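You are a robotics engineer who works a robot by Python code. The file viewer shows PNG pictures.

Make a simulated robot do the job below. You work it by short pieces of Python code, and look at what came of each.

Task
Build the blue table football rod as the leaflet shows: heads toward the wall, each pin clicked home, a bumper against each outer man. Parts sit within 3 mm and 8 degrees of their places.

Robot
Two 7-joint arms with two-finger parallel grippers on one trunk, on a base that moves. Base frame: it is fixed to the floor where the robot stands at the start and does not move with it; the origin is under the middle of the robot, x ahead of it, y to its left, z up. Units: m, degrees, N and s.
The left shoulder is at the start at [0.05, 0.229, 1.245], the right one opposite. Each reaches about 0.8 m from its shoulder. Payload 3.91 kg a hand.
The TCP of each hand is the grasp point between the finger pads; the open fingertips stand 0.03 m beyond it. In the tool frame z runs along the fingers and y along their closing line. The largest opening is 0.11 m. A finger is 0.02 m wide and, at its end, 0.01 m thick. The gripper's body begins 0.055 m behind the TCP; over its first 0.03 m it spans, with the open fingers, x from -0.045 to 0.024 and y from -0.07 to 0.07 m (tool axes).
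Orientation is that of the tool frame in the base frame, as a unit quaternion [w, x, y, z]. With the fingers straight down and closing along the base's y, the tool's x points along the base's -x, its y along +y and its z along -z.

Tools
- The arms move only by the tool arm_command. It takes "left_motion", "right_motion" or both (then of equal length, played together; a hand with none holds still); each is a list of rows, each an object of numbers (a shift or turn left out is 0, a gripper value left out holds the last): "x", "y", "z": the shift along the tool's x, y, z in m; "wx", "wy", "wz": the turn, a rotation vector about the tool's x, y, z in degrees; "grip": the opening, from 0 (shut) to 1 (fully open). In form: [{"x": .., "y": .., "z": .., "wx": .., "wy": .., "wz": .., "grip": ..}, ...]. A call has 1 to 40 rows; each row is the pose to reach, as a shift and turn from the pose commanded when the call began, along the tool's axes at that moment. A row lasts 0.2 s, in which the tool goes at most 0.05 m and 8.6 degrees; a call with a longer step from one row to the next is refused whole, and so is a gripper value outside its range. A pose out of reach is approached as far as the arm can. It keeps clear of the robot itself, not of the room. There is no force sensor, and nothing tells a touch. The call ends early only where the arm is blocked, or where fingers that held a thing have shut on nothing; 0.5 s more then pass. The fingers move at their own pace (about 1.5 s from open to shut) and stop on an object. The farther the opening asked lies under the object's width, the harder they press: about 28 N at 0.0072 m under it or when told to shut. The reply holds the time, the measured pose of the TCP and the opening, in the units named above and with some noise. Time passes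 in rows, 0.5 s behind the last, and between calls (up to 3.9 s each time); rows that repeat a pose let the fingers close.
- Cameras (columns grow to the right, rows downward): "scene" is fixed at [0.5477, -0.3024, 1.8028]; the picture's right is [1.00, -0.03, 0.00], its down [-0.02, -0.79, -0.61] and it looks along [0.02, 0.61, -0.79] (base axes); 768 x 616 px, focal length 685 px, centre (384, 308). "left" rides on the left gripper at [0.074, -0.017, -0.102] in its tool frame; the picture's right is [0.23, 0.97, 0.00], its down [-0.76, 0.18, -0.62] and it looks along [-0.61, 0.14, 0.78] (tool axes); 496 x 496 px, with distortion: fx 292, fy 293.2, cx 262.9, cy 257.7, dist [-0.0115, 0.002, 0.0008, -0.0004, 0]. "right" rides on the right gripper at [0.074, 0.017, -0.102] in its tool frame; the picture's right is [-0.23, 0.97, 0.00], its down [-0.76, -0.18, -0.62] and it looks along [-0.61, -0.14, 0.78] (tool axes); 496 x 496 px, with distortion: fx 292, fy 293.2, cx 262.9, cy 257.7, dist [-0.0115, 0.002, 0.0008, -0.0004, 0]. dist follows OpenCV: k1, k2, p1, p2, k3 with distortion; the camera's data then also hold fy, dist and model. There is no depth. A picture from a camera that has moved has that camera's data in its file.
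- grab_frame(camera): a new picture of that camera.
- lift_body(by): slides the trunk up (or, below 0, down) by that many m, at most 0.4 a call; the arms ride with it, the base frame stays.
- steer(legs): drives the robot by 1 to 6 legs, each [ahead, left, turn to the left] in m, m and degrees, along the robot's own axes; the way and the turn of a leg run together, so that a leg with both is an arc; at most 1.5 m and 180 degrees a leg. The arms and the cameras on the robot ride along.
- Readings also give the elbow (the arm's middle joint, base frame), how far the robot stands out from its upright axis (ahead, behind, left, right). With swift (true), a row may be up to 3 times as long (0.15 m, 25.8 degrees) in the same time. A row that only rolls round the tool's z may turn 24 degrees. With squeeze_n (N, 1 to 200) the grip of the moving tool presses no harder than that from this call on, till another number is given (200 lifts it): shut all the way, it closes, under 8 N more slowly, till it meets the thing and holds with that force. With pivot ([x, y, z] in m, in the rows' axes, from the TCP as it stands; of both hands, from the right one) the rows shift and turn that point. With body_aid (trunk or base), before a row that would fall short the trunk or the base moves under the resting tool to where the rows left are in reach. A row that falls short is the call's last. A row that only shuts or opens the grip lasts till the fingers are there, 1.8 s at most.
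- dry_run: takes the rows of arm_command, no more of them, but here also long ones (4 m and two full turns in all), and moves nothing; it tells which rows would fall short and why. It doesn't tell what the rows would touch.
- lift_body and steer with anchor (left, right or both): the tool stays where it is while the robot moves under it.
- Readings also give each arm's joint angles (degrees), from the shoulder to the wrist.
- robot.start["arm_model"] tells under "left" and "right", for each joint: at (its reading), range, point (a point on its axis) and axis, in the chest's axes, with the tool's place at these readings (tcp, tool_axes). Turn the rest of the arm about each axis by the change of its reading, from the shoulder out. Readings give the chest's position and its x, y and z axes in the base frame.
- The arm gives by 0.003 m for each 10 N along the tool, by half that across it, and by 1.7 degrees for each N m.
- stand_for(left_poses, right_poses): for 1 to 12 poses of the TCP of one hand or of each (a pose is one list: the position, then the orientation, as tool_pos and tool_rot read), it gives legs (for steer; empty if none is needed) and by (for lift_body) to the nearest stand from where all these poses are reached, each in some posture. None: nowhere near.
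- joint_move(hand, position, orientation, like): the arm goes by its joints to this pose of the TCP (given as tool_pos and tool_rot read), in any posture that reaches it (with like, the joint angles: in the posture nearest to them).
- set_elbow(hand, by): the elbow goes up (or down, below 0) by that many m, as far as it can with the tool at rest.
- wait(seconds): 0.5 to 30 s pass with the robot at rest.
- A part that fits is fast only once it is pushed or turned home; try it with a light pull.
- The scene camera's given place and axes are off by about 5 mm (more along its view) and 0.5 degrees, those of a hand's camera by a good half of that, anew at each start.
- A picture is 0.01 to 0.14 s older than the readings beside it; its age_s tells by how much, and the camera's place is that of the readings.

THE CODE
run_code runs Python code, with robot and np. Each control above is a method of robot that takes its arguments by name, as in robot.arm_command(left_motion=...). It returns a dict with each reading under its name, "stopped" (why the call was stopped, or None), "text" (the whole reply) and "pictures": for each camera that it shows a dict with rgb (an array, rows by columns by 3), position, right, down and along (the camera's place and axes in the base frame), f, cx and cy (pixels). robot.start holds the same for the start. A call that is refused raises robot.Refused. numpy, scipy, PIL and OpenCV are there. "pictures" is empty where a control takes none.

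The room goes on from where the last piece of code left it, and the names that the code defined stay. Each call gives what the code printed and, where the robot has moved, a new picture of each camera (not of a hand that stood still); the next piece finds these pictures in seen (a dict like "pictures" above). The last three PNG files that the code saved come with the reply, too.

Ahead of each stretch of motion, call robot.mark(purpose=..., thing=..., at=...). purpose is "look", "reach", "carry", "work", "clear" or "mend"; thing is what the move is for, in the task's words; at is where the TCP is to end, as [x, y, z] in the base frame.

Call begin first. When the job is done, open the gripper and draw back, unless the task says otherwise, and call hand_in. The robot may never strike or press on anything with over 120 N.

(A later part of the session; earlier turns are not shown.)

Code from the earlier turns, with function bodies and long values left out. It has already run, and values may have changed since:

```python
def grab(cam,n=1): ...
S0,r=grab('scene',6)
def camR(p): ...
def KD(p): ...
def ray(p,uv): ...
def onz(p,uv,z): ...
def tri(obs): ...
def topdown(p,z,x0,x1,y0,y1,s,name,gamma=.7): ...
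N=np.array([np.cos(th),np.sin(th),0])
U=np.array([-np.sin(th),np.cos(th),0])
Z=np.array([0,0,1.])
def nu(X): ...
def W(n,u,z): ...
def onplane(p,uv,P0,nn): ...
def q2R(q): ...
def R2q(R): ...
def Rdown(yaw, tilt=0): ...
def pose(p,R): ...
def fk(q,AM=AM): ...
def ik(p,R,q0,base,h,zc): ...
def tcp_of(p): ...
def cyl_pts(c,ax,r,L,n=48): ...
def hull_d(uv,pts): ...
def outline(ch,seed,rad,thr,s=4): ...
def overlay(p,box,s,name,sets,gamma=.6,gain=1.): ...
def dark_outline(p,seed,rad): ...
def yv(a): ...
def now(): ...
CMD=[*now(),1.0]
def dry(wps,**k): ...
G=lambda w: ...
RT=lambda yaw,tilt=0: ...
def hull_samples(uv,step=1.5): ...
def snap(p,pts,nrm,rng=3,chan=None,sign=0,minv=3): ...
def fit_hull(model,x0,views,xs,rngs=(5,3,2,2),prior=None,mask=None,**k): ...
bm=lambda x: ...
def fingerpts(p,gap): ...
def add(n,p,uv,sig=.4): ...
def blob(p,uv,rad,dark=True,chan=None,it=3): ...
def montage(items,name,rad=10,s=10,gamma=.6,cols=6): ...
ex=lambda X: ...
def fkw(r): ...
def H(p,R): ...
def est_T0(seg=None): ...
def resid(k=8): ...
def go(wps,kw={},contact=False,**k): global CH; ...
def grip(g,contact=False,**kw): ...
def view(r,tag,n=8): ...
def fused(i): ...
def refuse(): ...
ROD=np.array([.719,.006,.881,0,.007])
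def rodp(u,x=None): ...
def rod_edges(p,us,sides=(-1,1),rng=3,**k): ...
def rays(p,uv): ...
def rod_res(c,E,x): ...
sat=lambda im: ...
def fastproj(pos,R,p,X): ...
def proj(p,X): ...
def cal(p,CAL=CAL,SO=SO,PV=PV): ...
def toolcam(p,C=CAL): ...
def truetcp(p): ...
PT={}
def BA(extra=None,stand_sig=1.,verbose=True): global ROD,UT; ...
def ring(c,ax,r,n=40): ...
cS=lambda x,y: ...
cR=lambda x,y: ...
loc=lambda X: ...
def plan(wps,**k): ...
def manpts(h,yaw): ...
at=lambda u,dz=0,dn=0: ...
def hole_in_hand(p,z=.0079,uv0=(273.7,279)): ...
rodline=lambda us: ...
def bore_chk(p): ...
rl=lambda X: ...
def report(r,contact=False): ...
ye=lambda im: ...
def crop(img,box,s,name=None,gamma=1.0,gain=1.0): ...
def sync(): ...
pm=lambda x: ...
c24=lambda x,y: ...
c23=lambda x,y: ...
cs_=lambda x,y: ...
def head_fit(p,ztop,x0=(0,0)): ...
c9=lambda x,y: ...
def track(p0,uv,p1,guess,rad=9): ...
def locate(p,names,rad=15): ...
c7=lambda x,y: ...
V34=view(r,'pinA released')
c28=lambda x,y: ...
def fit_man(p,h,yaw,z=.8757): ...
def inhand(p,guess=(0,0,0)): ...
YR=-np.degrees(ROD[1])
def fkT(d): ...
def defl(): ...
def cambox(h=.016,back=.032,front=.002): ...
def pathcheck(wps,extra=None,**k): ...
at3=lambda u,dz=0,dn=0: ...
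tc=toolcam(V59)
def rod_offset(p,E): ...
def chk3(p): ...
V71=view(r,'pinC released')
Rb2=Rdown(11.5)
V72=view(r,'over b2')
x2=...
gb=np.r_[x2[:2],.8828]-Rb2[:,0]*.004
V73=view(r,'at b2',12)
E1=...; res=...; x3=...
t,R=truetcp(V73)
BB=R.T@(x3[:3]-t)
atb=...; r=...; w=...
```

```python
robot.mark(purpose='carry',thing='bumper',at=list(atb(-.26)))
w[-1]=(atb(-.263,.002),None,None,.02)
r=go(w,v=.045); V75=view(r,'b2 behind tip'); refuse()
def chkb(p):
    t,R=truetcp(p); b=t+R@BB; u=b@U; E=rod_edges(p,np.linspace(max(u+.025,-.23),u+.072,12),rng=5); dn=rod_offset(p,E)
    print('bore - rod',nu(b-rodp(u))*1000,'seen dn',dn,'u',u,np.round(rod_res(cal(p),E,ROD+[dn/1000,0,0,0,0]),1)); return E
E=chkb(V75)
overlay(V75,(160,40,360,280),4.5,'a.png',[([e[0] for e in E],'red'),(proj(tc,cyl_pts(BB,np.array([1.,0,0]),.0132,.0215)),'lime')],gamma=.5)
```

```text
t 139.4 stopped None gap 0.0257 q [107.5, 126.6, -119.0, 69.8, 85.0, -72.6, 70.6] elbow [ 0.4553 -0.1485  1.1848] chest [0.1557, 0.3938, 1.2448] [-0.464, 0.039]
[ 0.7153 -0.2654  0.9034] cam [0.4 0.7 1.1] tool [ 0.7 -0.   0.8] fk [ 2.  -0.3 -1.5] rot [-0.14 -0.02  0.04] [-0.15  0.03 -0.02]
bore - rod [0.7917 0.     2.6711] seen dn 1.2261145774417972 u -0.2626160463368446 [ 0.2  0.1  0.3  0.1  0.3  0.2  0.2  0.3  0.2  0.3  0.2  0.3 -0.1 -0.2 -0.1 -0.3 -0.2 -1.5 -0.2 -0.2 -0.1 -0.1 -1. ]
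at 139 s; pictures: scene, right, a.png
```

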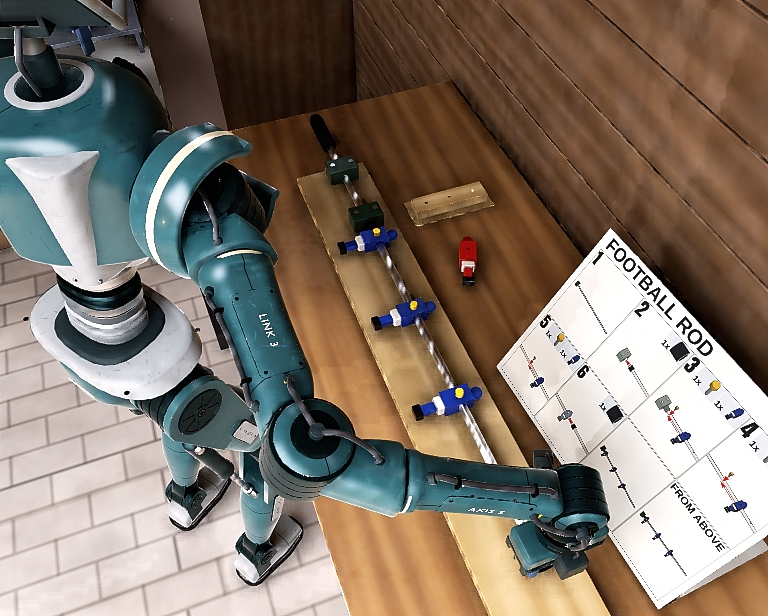

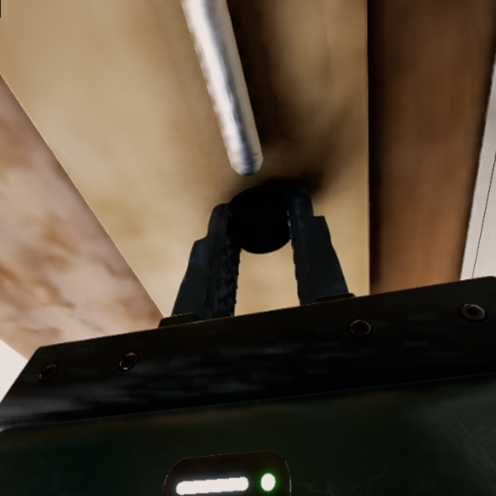

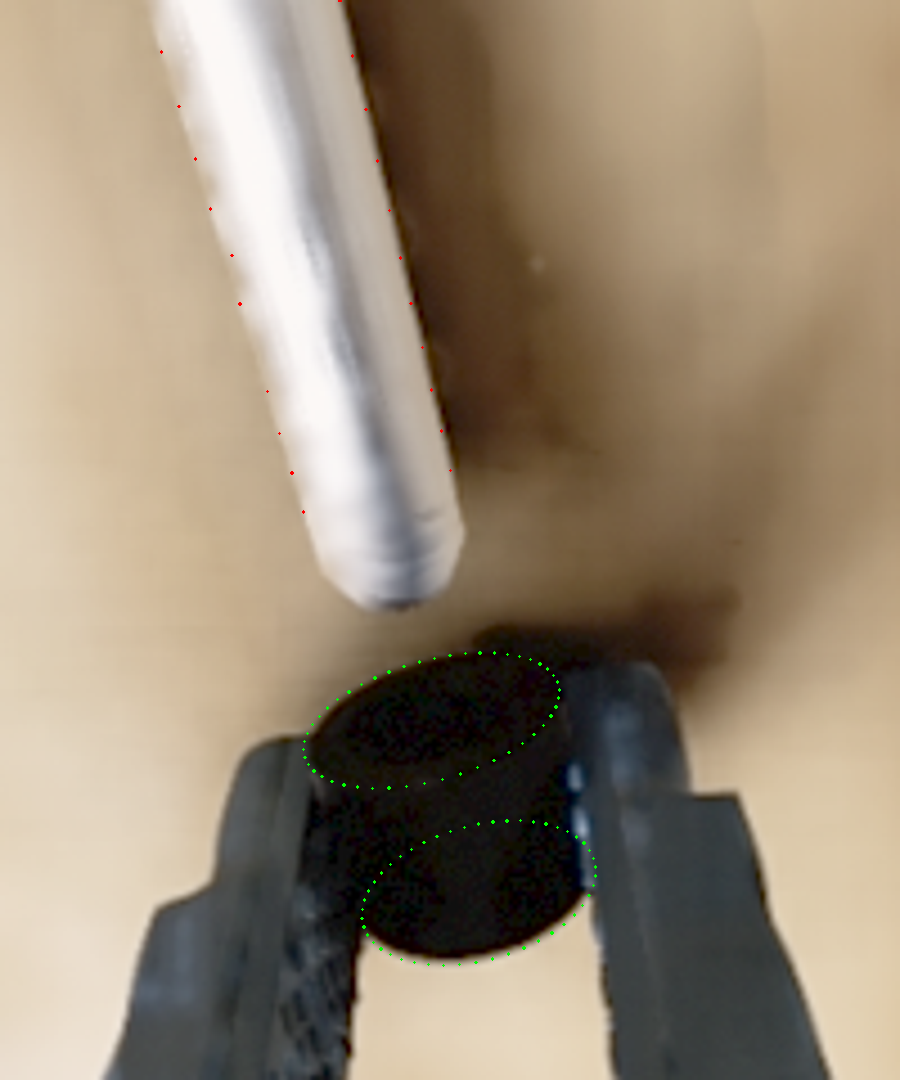

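```python
robot.mark(purpose='work',thing='bumper',at=list(atb(-.0207)))
r=go([(atb(-.256,.0001,.0004),),(atb(-.237,.0002,.0004),)],v=.006,contact=True); V76=view(r,'b2 on tip'); refuse(); E=chkb(V76)
overlay(V76,(160,40,360,280),4.5,'a.png',[(proj(tc,cyl_pts(BB,np.array([1.,0,0]),.0132,.0215)),'lime')],gamma=.5)
```

```text
t 140.9 stopped None gap 0.0257 q [106.3, 128.0, -119.4, 76.5, 83.6, -71.7, 76.1] elbow [ 0.4458 -0.1503  1.1884] chest [0.1559, 0.3937, 1.2448] [-0.464, 0.039]
[ 0.7159 -0.2394  0.9016] cam [ 0.2 -0.7 -0.2] tool [ 1.1 -0.6 -1.3] fk [ 1.7 -1.1 -2.7] rot [-0.18 -0.09  0.04] [-0.15  0.03 -0.02]
bore - rod [ 1.1682  0.     -0.5865] seen dn 1.435424740969239 u -0.23749955878752183 [ 0.   0.2  0.2  0.3  0.2  0.2  0.2  0.2  0.2  0.4  0.3  0.2 -0.2 -0.3 -0.4 -0.2 -0.3 -0.7 -0.8 -0.1 -0.3  0.1 -0.1]
at 141 s; pictures: scene, right, a.png
```

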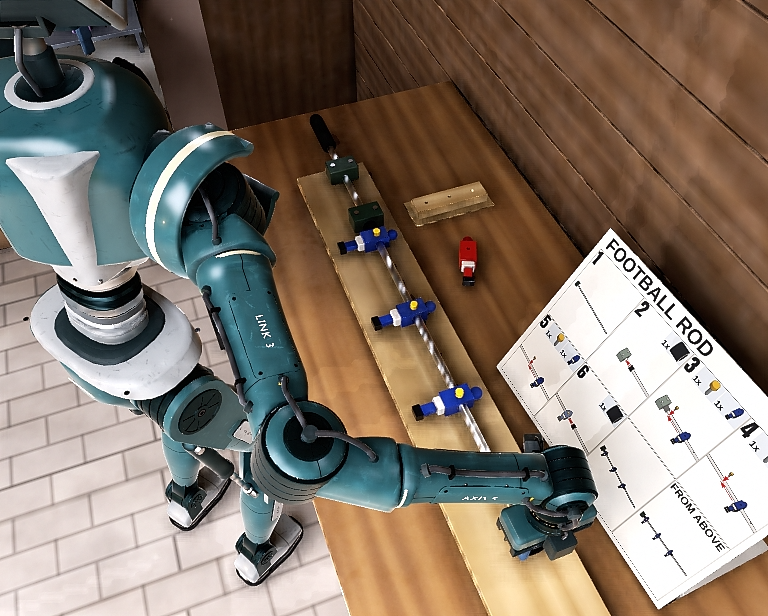

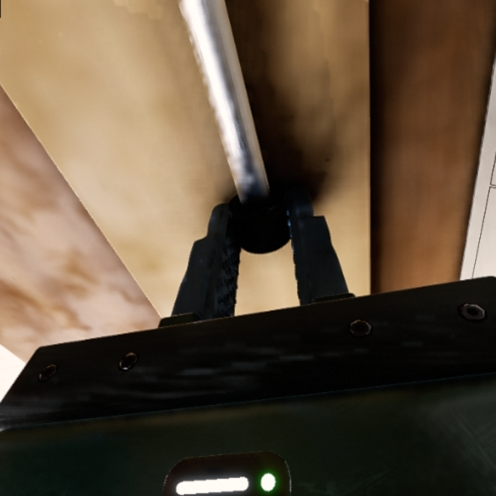

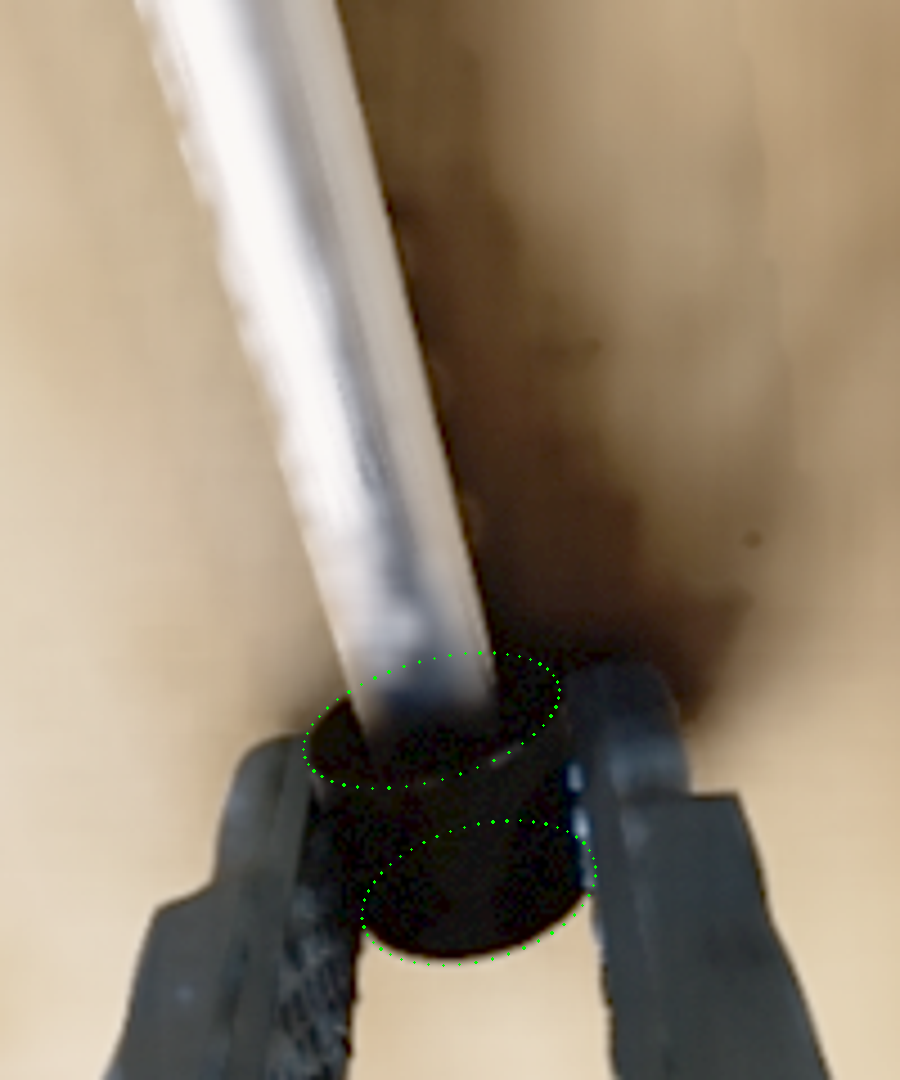

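```python
r=go([(atb(-.215,.0004,.0004),None,None,.012),(atb(-.034,.0004,.0003),),(atb(-.0189,.0004,.0003),None,None,.005)],v=.025,contact=True); V77=view(r,'b2 placed',12); refuse()
t,R=truetcp(V77); b=t+R@BB; print('bumper centre u',b@U,nu(b-rodp(b@U))*1000)
overlay(V77,(120,100,400,320),4.5,'a.png',[(proj(tc,cyl_pts(BB,np.array([1.,0,0]),.0132,.0215)),'lime'),(proj(cal(V77),manpts(PT['h3']+Z*.0062,19.2+YR)),'red')],gamma=.5)
```

```text
t 143.9 stopped None gap 0.0257 q [105.6, 124.3, -127.6, 115.3, 70.6, -72.3, 121.0] elbow [ 0.4624 -0.1504  1.1871] chest [0.1561, 0.3936, 1.2444] [-0.464, 0.039]
[ 0.7179 -0.0213  0.9015] cam [-1.7 -1.6 -0.9] tool [-0.4 -1.2 -0.5] fk [ 0.4 -2.  -1.7] rot [-0.21  0.03  0.01] [-0.31  0.05 -0.02]
bumper centre u -0.020224003546585555 [-0.5171 -0.     -0.1137]
at 144 s; pictures: scene, right, a.png
```

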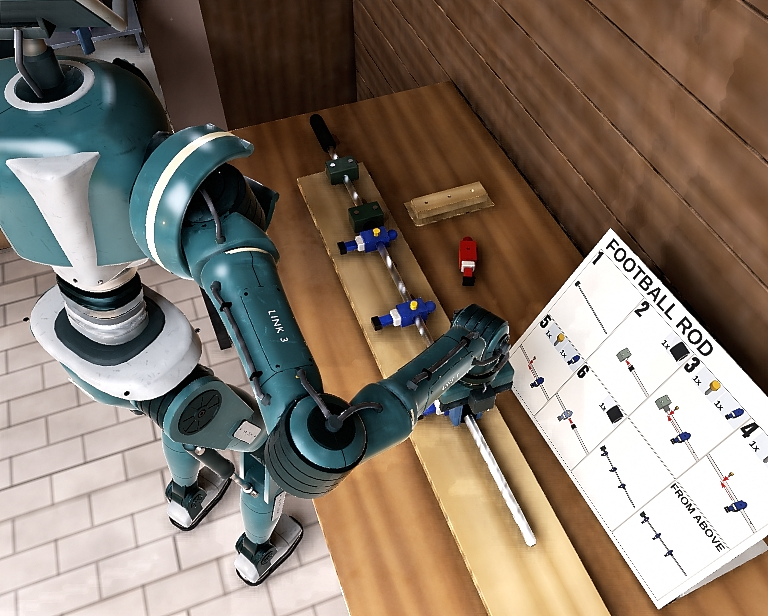

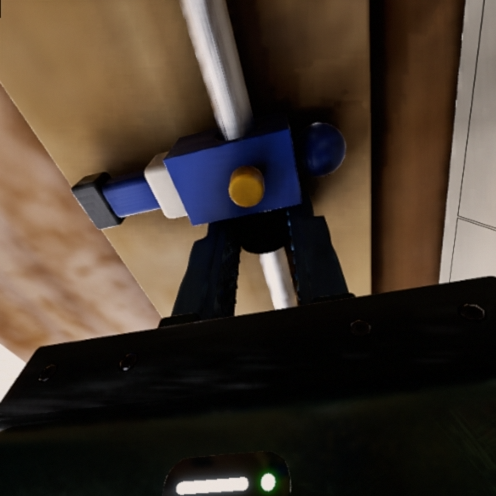

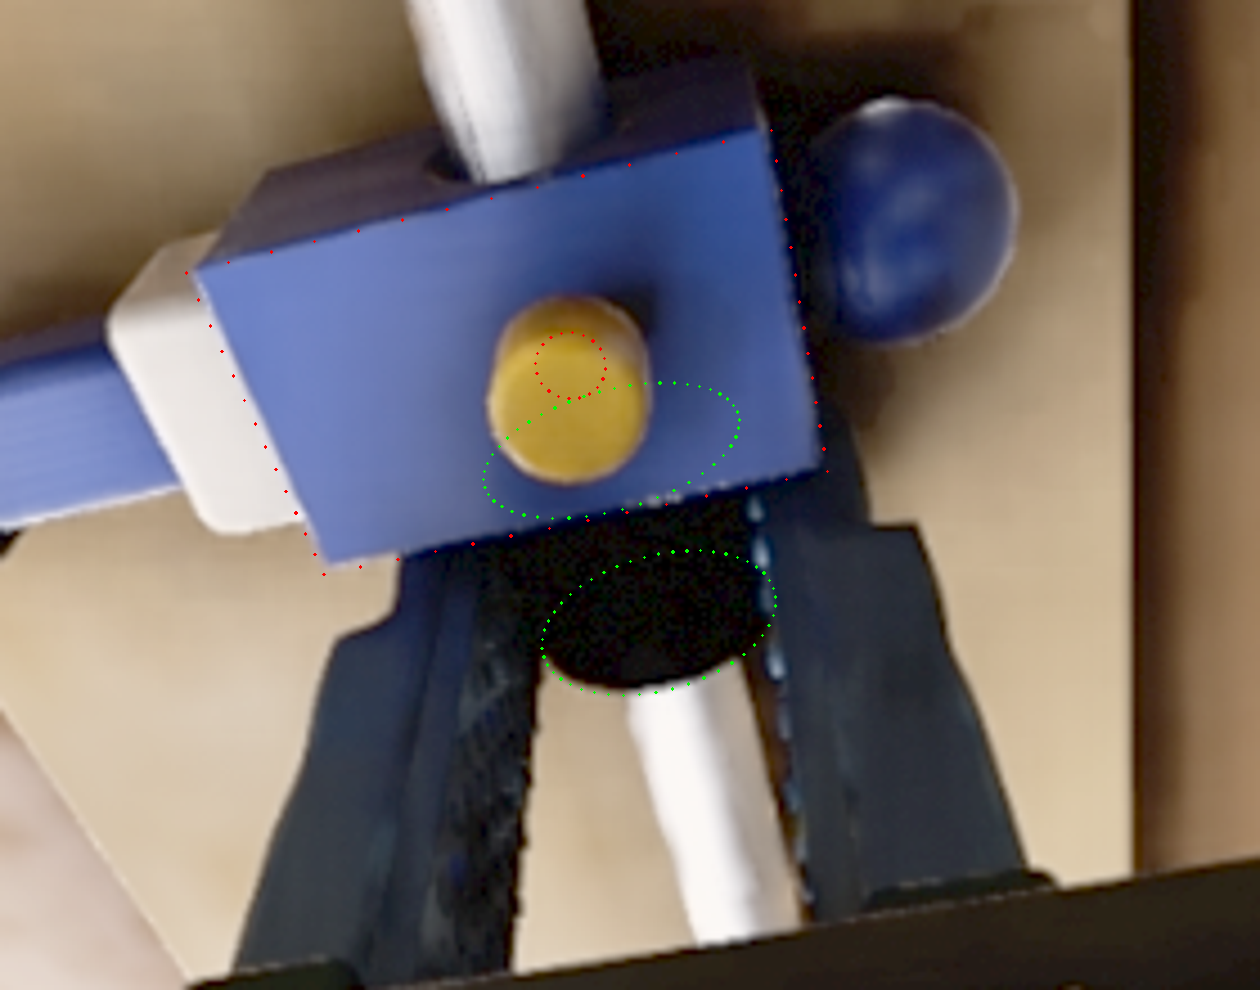

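```python
robot.mark(purpose='clear',thing='bumper',at=list(W(.66,-.11,1.06)))
r=grip(G(.046),contact=True); V78=view(r,'b2 released')
sync()
r=go([(CMD[0]+W(0,-.004,.035),None,None,.025),(W(.708,-.072,.975),None,G(.07))],v=.035); V79=view(r,'b2 above',20); refuse()
c=cal(V79)
xf,E1,res=fit_hull(lambda x:cyl_pts(rodp(x[0])+N*x[1]-Z*.0004,U,.0131,.022),[-.0207,0],[c],[.001,.001],rngs=(4,2,2),mask=lambda p,a:a[:,1]>proj(c,rodp(-.016))[1]); print('bumper',xf,res)
overlay(V79,(90,0,330,160),5.5,'a.png',[(E1[0],'lime'),(proj(c,manpts(PT['h3']+Z*.0062,19.2+YR)),'red')],gamma=.5,gain=1.3)
```

```text
t 144.7 stopped None gap 0.0456 q [105.7, 124.1, -127.6, 115.3, 70.6, -72.2, 121.2] elbow [ 0.4665 -0.1501  1.1925] chest [0.1562, 0.3939, 1.2444] [-0.464, 0.039]
[ 0.7179 -0.0213  0.9015] cam [-0.  -0.8 -0.2] tool [ 0.7  0.5 -0. ] fk [ 2.  -0.8 -1.2] rot [-0.12  0.05  0.02] [-0.24 -0.04  0.04]
t 146.1 stopped None gap 0.0703 q [101.1, 132.7, -108.7, 116.3, 78.5, -83.7, 109.4] elbow [ 0.4188 -0.1515  1.2016] chest [0.1562, 0.3938, 1.2448] [-0.464, 0.039]
[ 0.7072 -0.0715  0.975 ] cam [-0.8 -0.4  0.7] tool [ 0.2 -0.9  1.8] fk [ 0.7 -1.3 -0.8] rot [ 0.13 -0.22 -0.01] [-0.04 -0.31 -0.02]
bumper [-0.0205  0.0006] 0.10018331381621692
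at 146 s; pictures: scene, right, a.png
```

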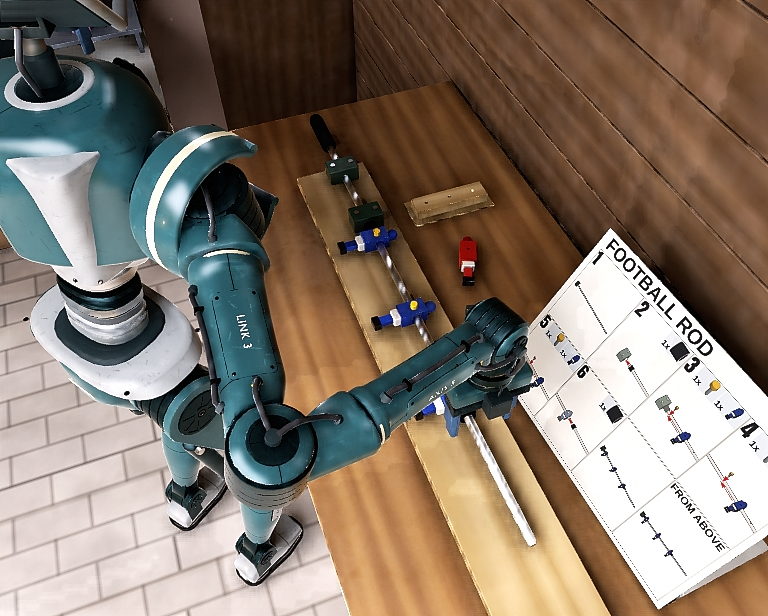

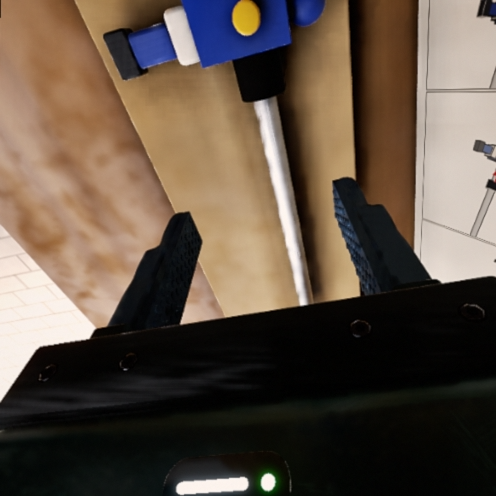

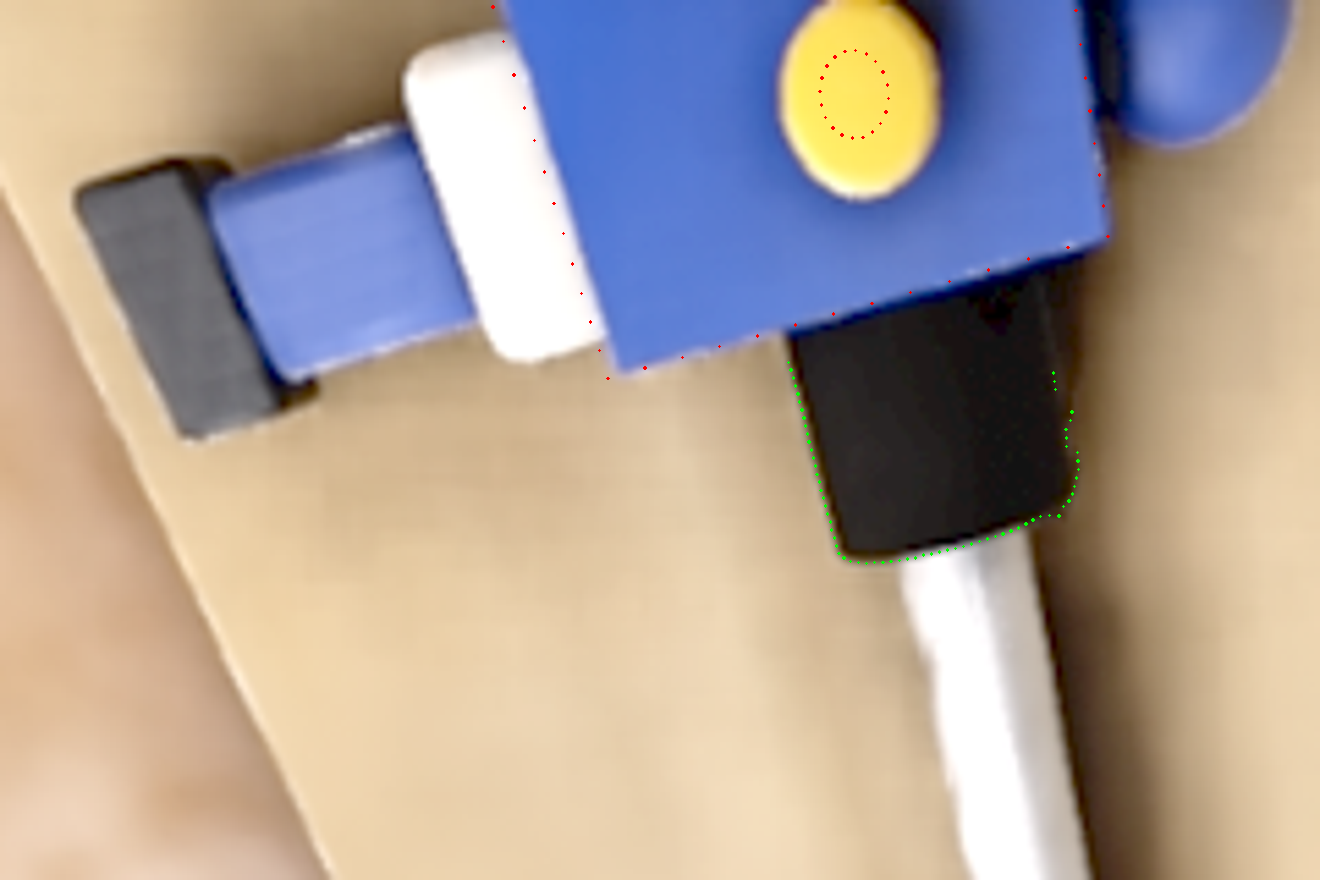

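```python
w=[(W(.69,-.17,1.06),None,1.0)]; dry(w)
r=go(w,v=.035); V80=view(r,'end')
S7,_=grab('scene',8); S7['cam']='scene';S7['stand']=0; c=cal(S7)
sets=[(proj(c,manpts(PT[h]+Z*.0062,19.2+YR)),'yellow') for h in('h1','h2','h3')]
overlay(S7,(310,170,560,450),4.5,'a.png',sets,gamma=.65)
c=cal(V34)
xf,E1,res=fit_hull(lambda x:cyl_pts(rodp(x[0])+N*x[1]-Z*.0004,U,.0131,.022),[.402,0],[c],[.001,.001],rngs=(4,2,2),mask=lambda p,a:(a[:,0]>296)&(a[:,1]<195)); print('bumper 1 centre - hole 1 (26 = touching)',(xf[0]-PT['h1']@U)*1000)
for nm,uv in [('red man',(468,258)),('leaflet',(657,600)),('leaflet top',(611,238))]: print(nm,track(S0,uv,S7,uv,12)[0]-uv)
```

```text
5 every row is in reach
t 147.6 stopped None gap 0.1096 q [96.8, 137.4, -89.4, 103.9, 86.5, -95.9, 90.3] elbow [ 0.3903 -0.1469  1.2169] chest [0.1572, 0.393, 1.2446] [-0.464, 0.039]
[ 0.6891 -0.1694  1.0601] cam [0.2 0.8 1.7] tool [1.3 0.2 0.3] fk [ 1.9 -0.9 -0.4] rot [ 0.21 -0.39 -0.04] [ 0.02 -0.4   0.04]
bumper 1 centre - hole 1 (26 = touching) 26.66896119789136
red man [-0.1818 -0.0909]
leaflet [ 0.     -0.0909]
leaflet top [-0.0909  0.0909]
at 148 s; pictures: scene, right, a.png
```

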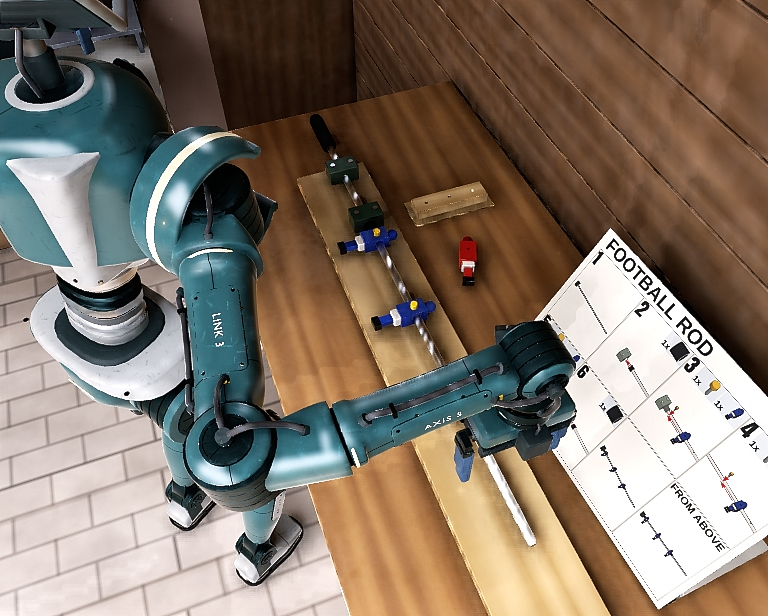

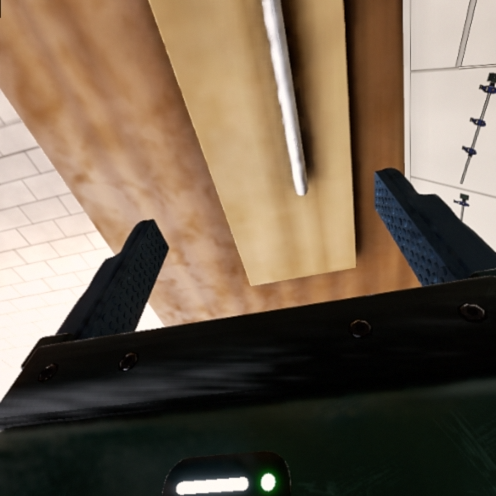

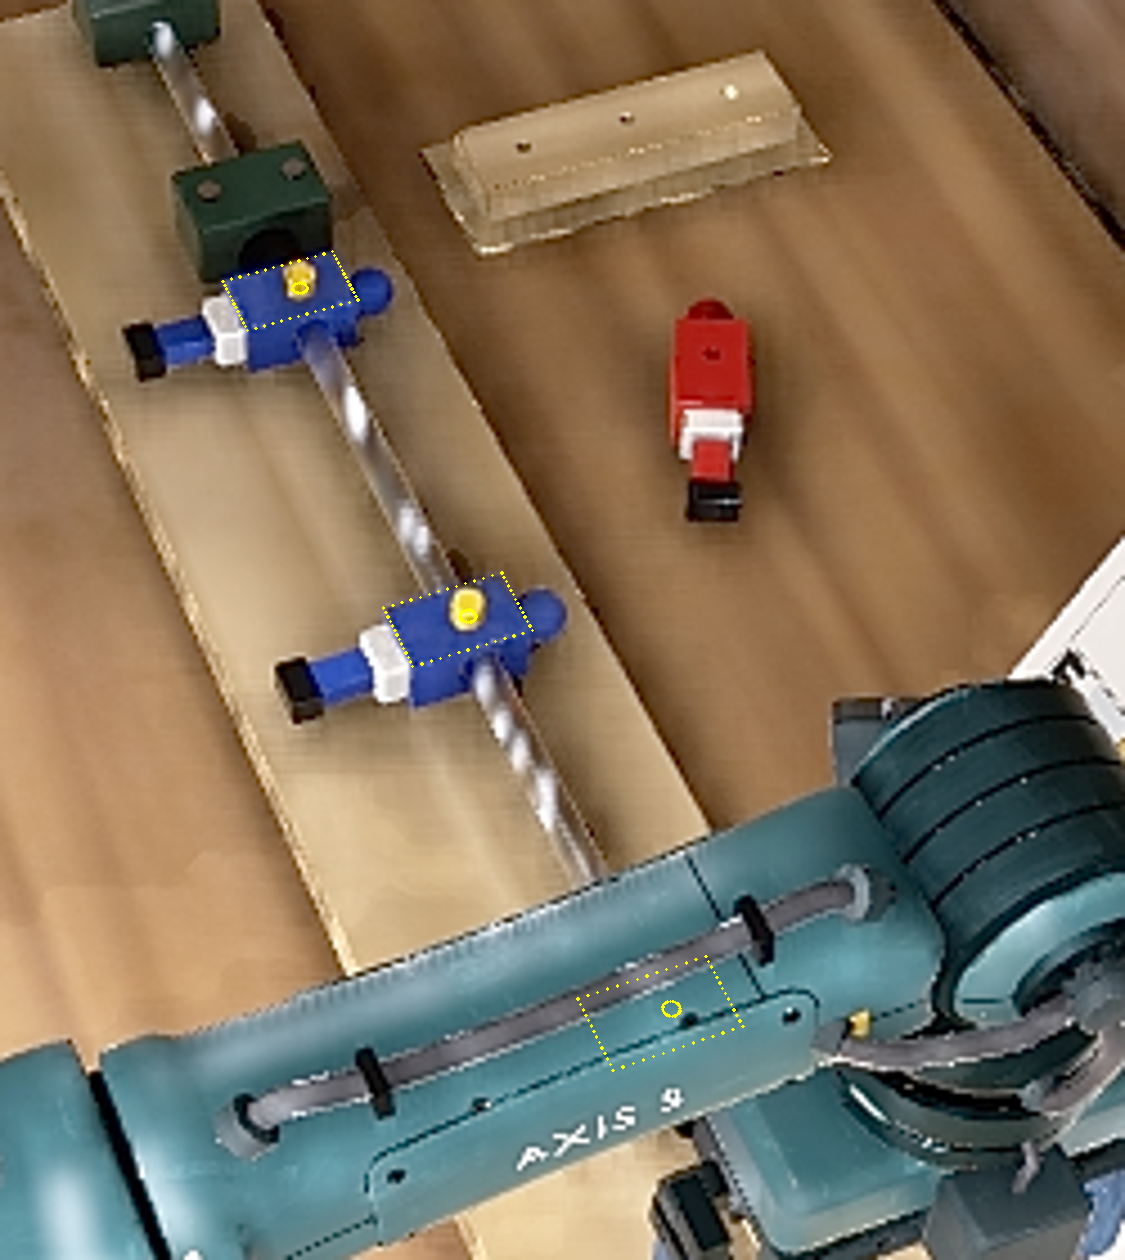

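Request:
hand_in()

```text
Handed in.
```

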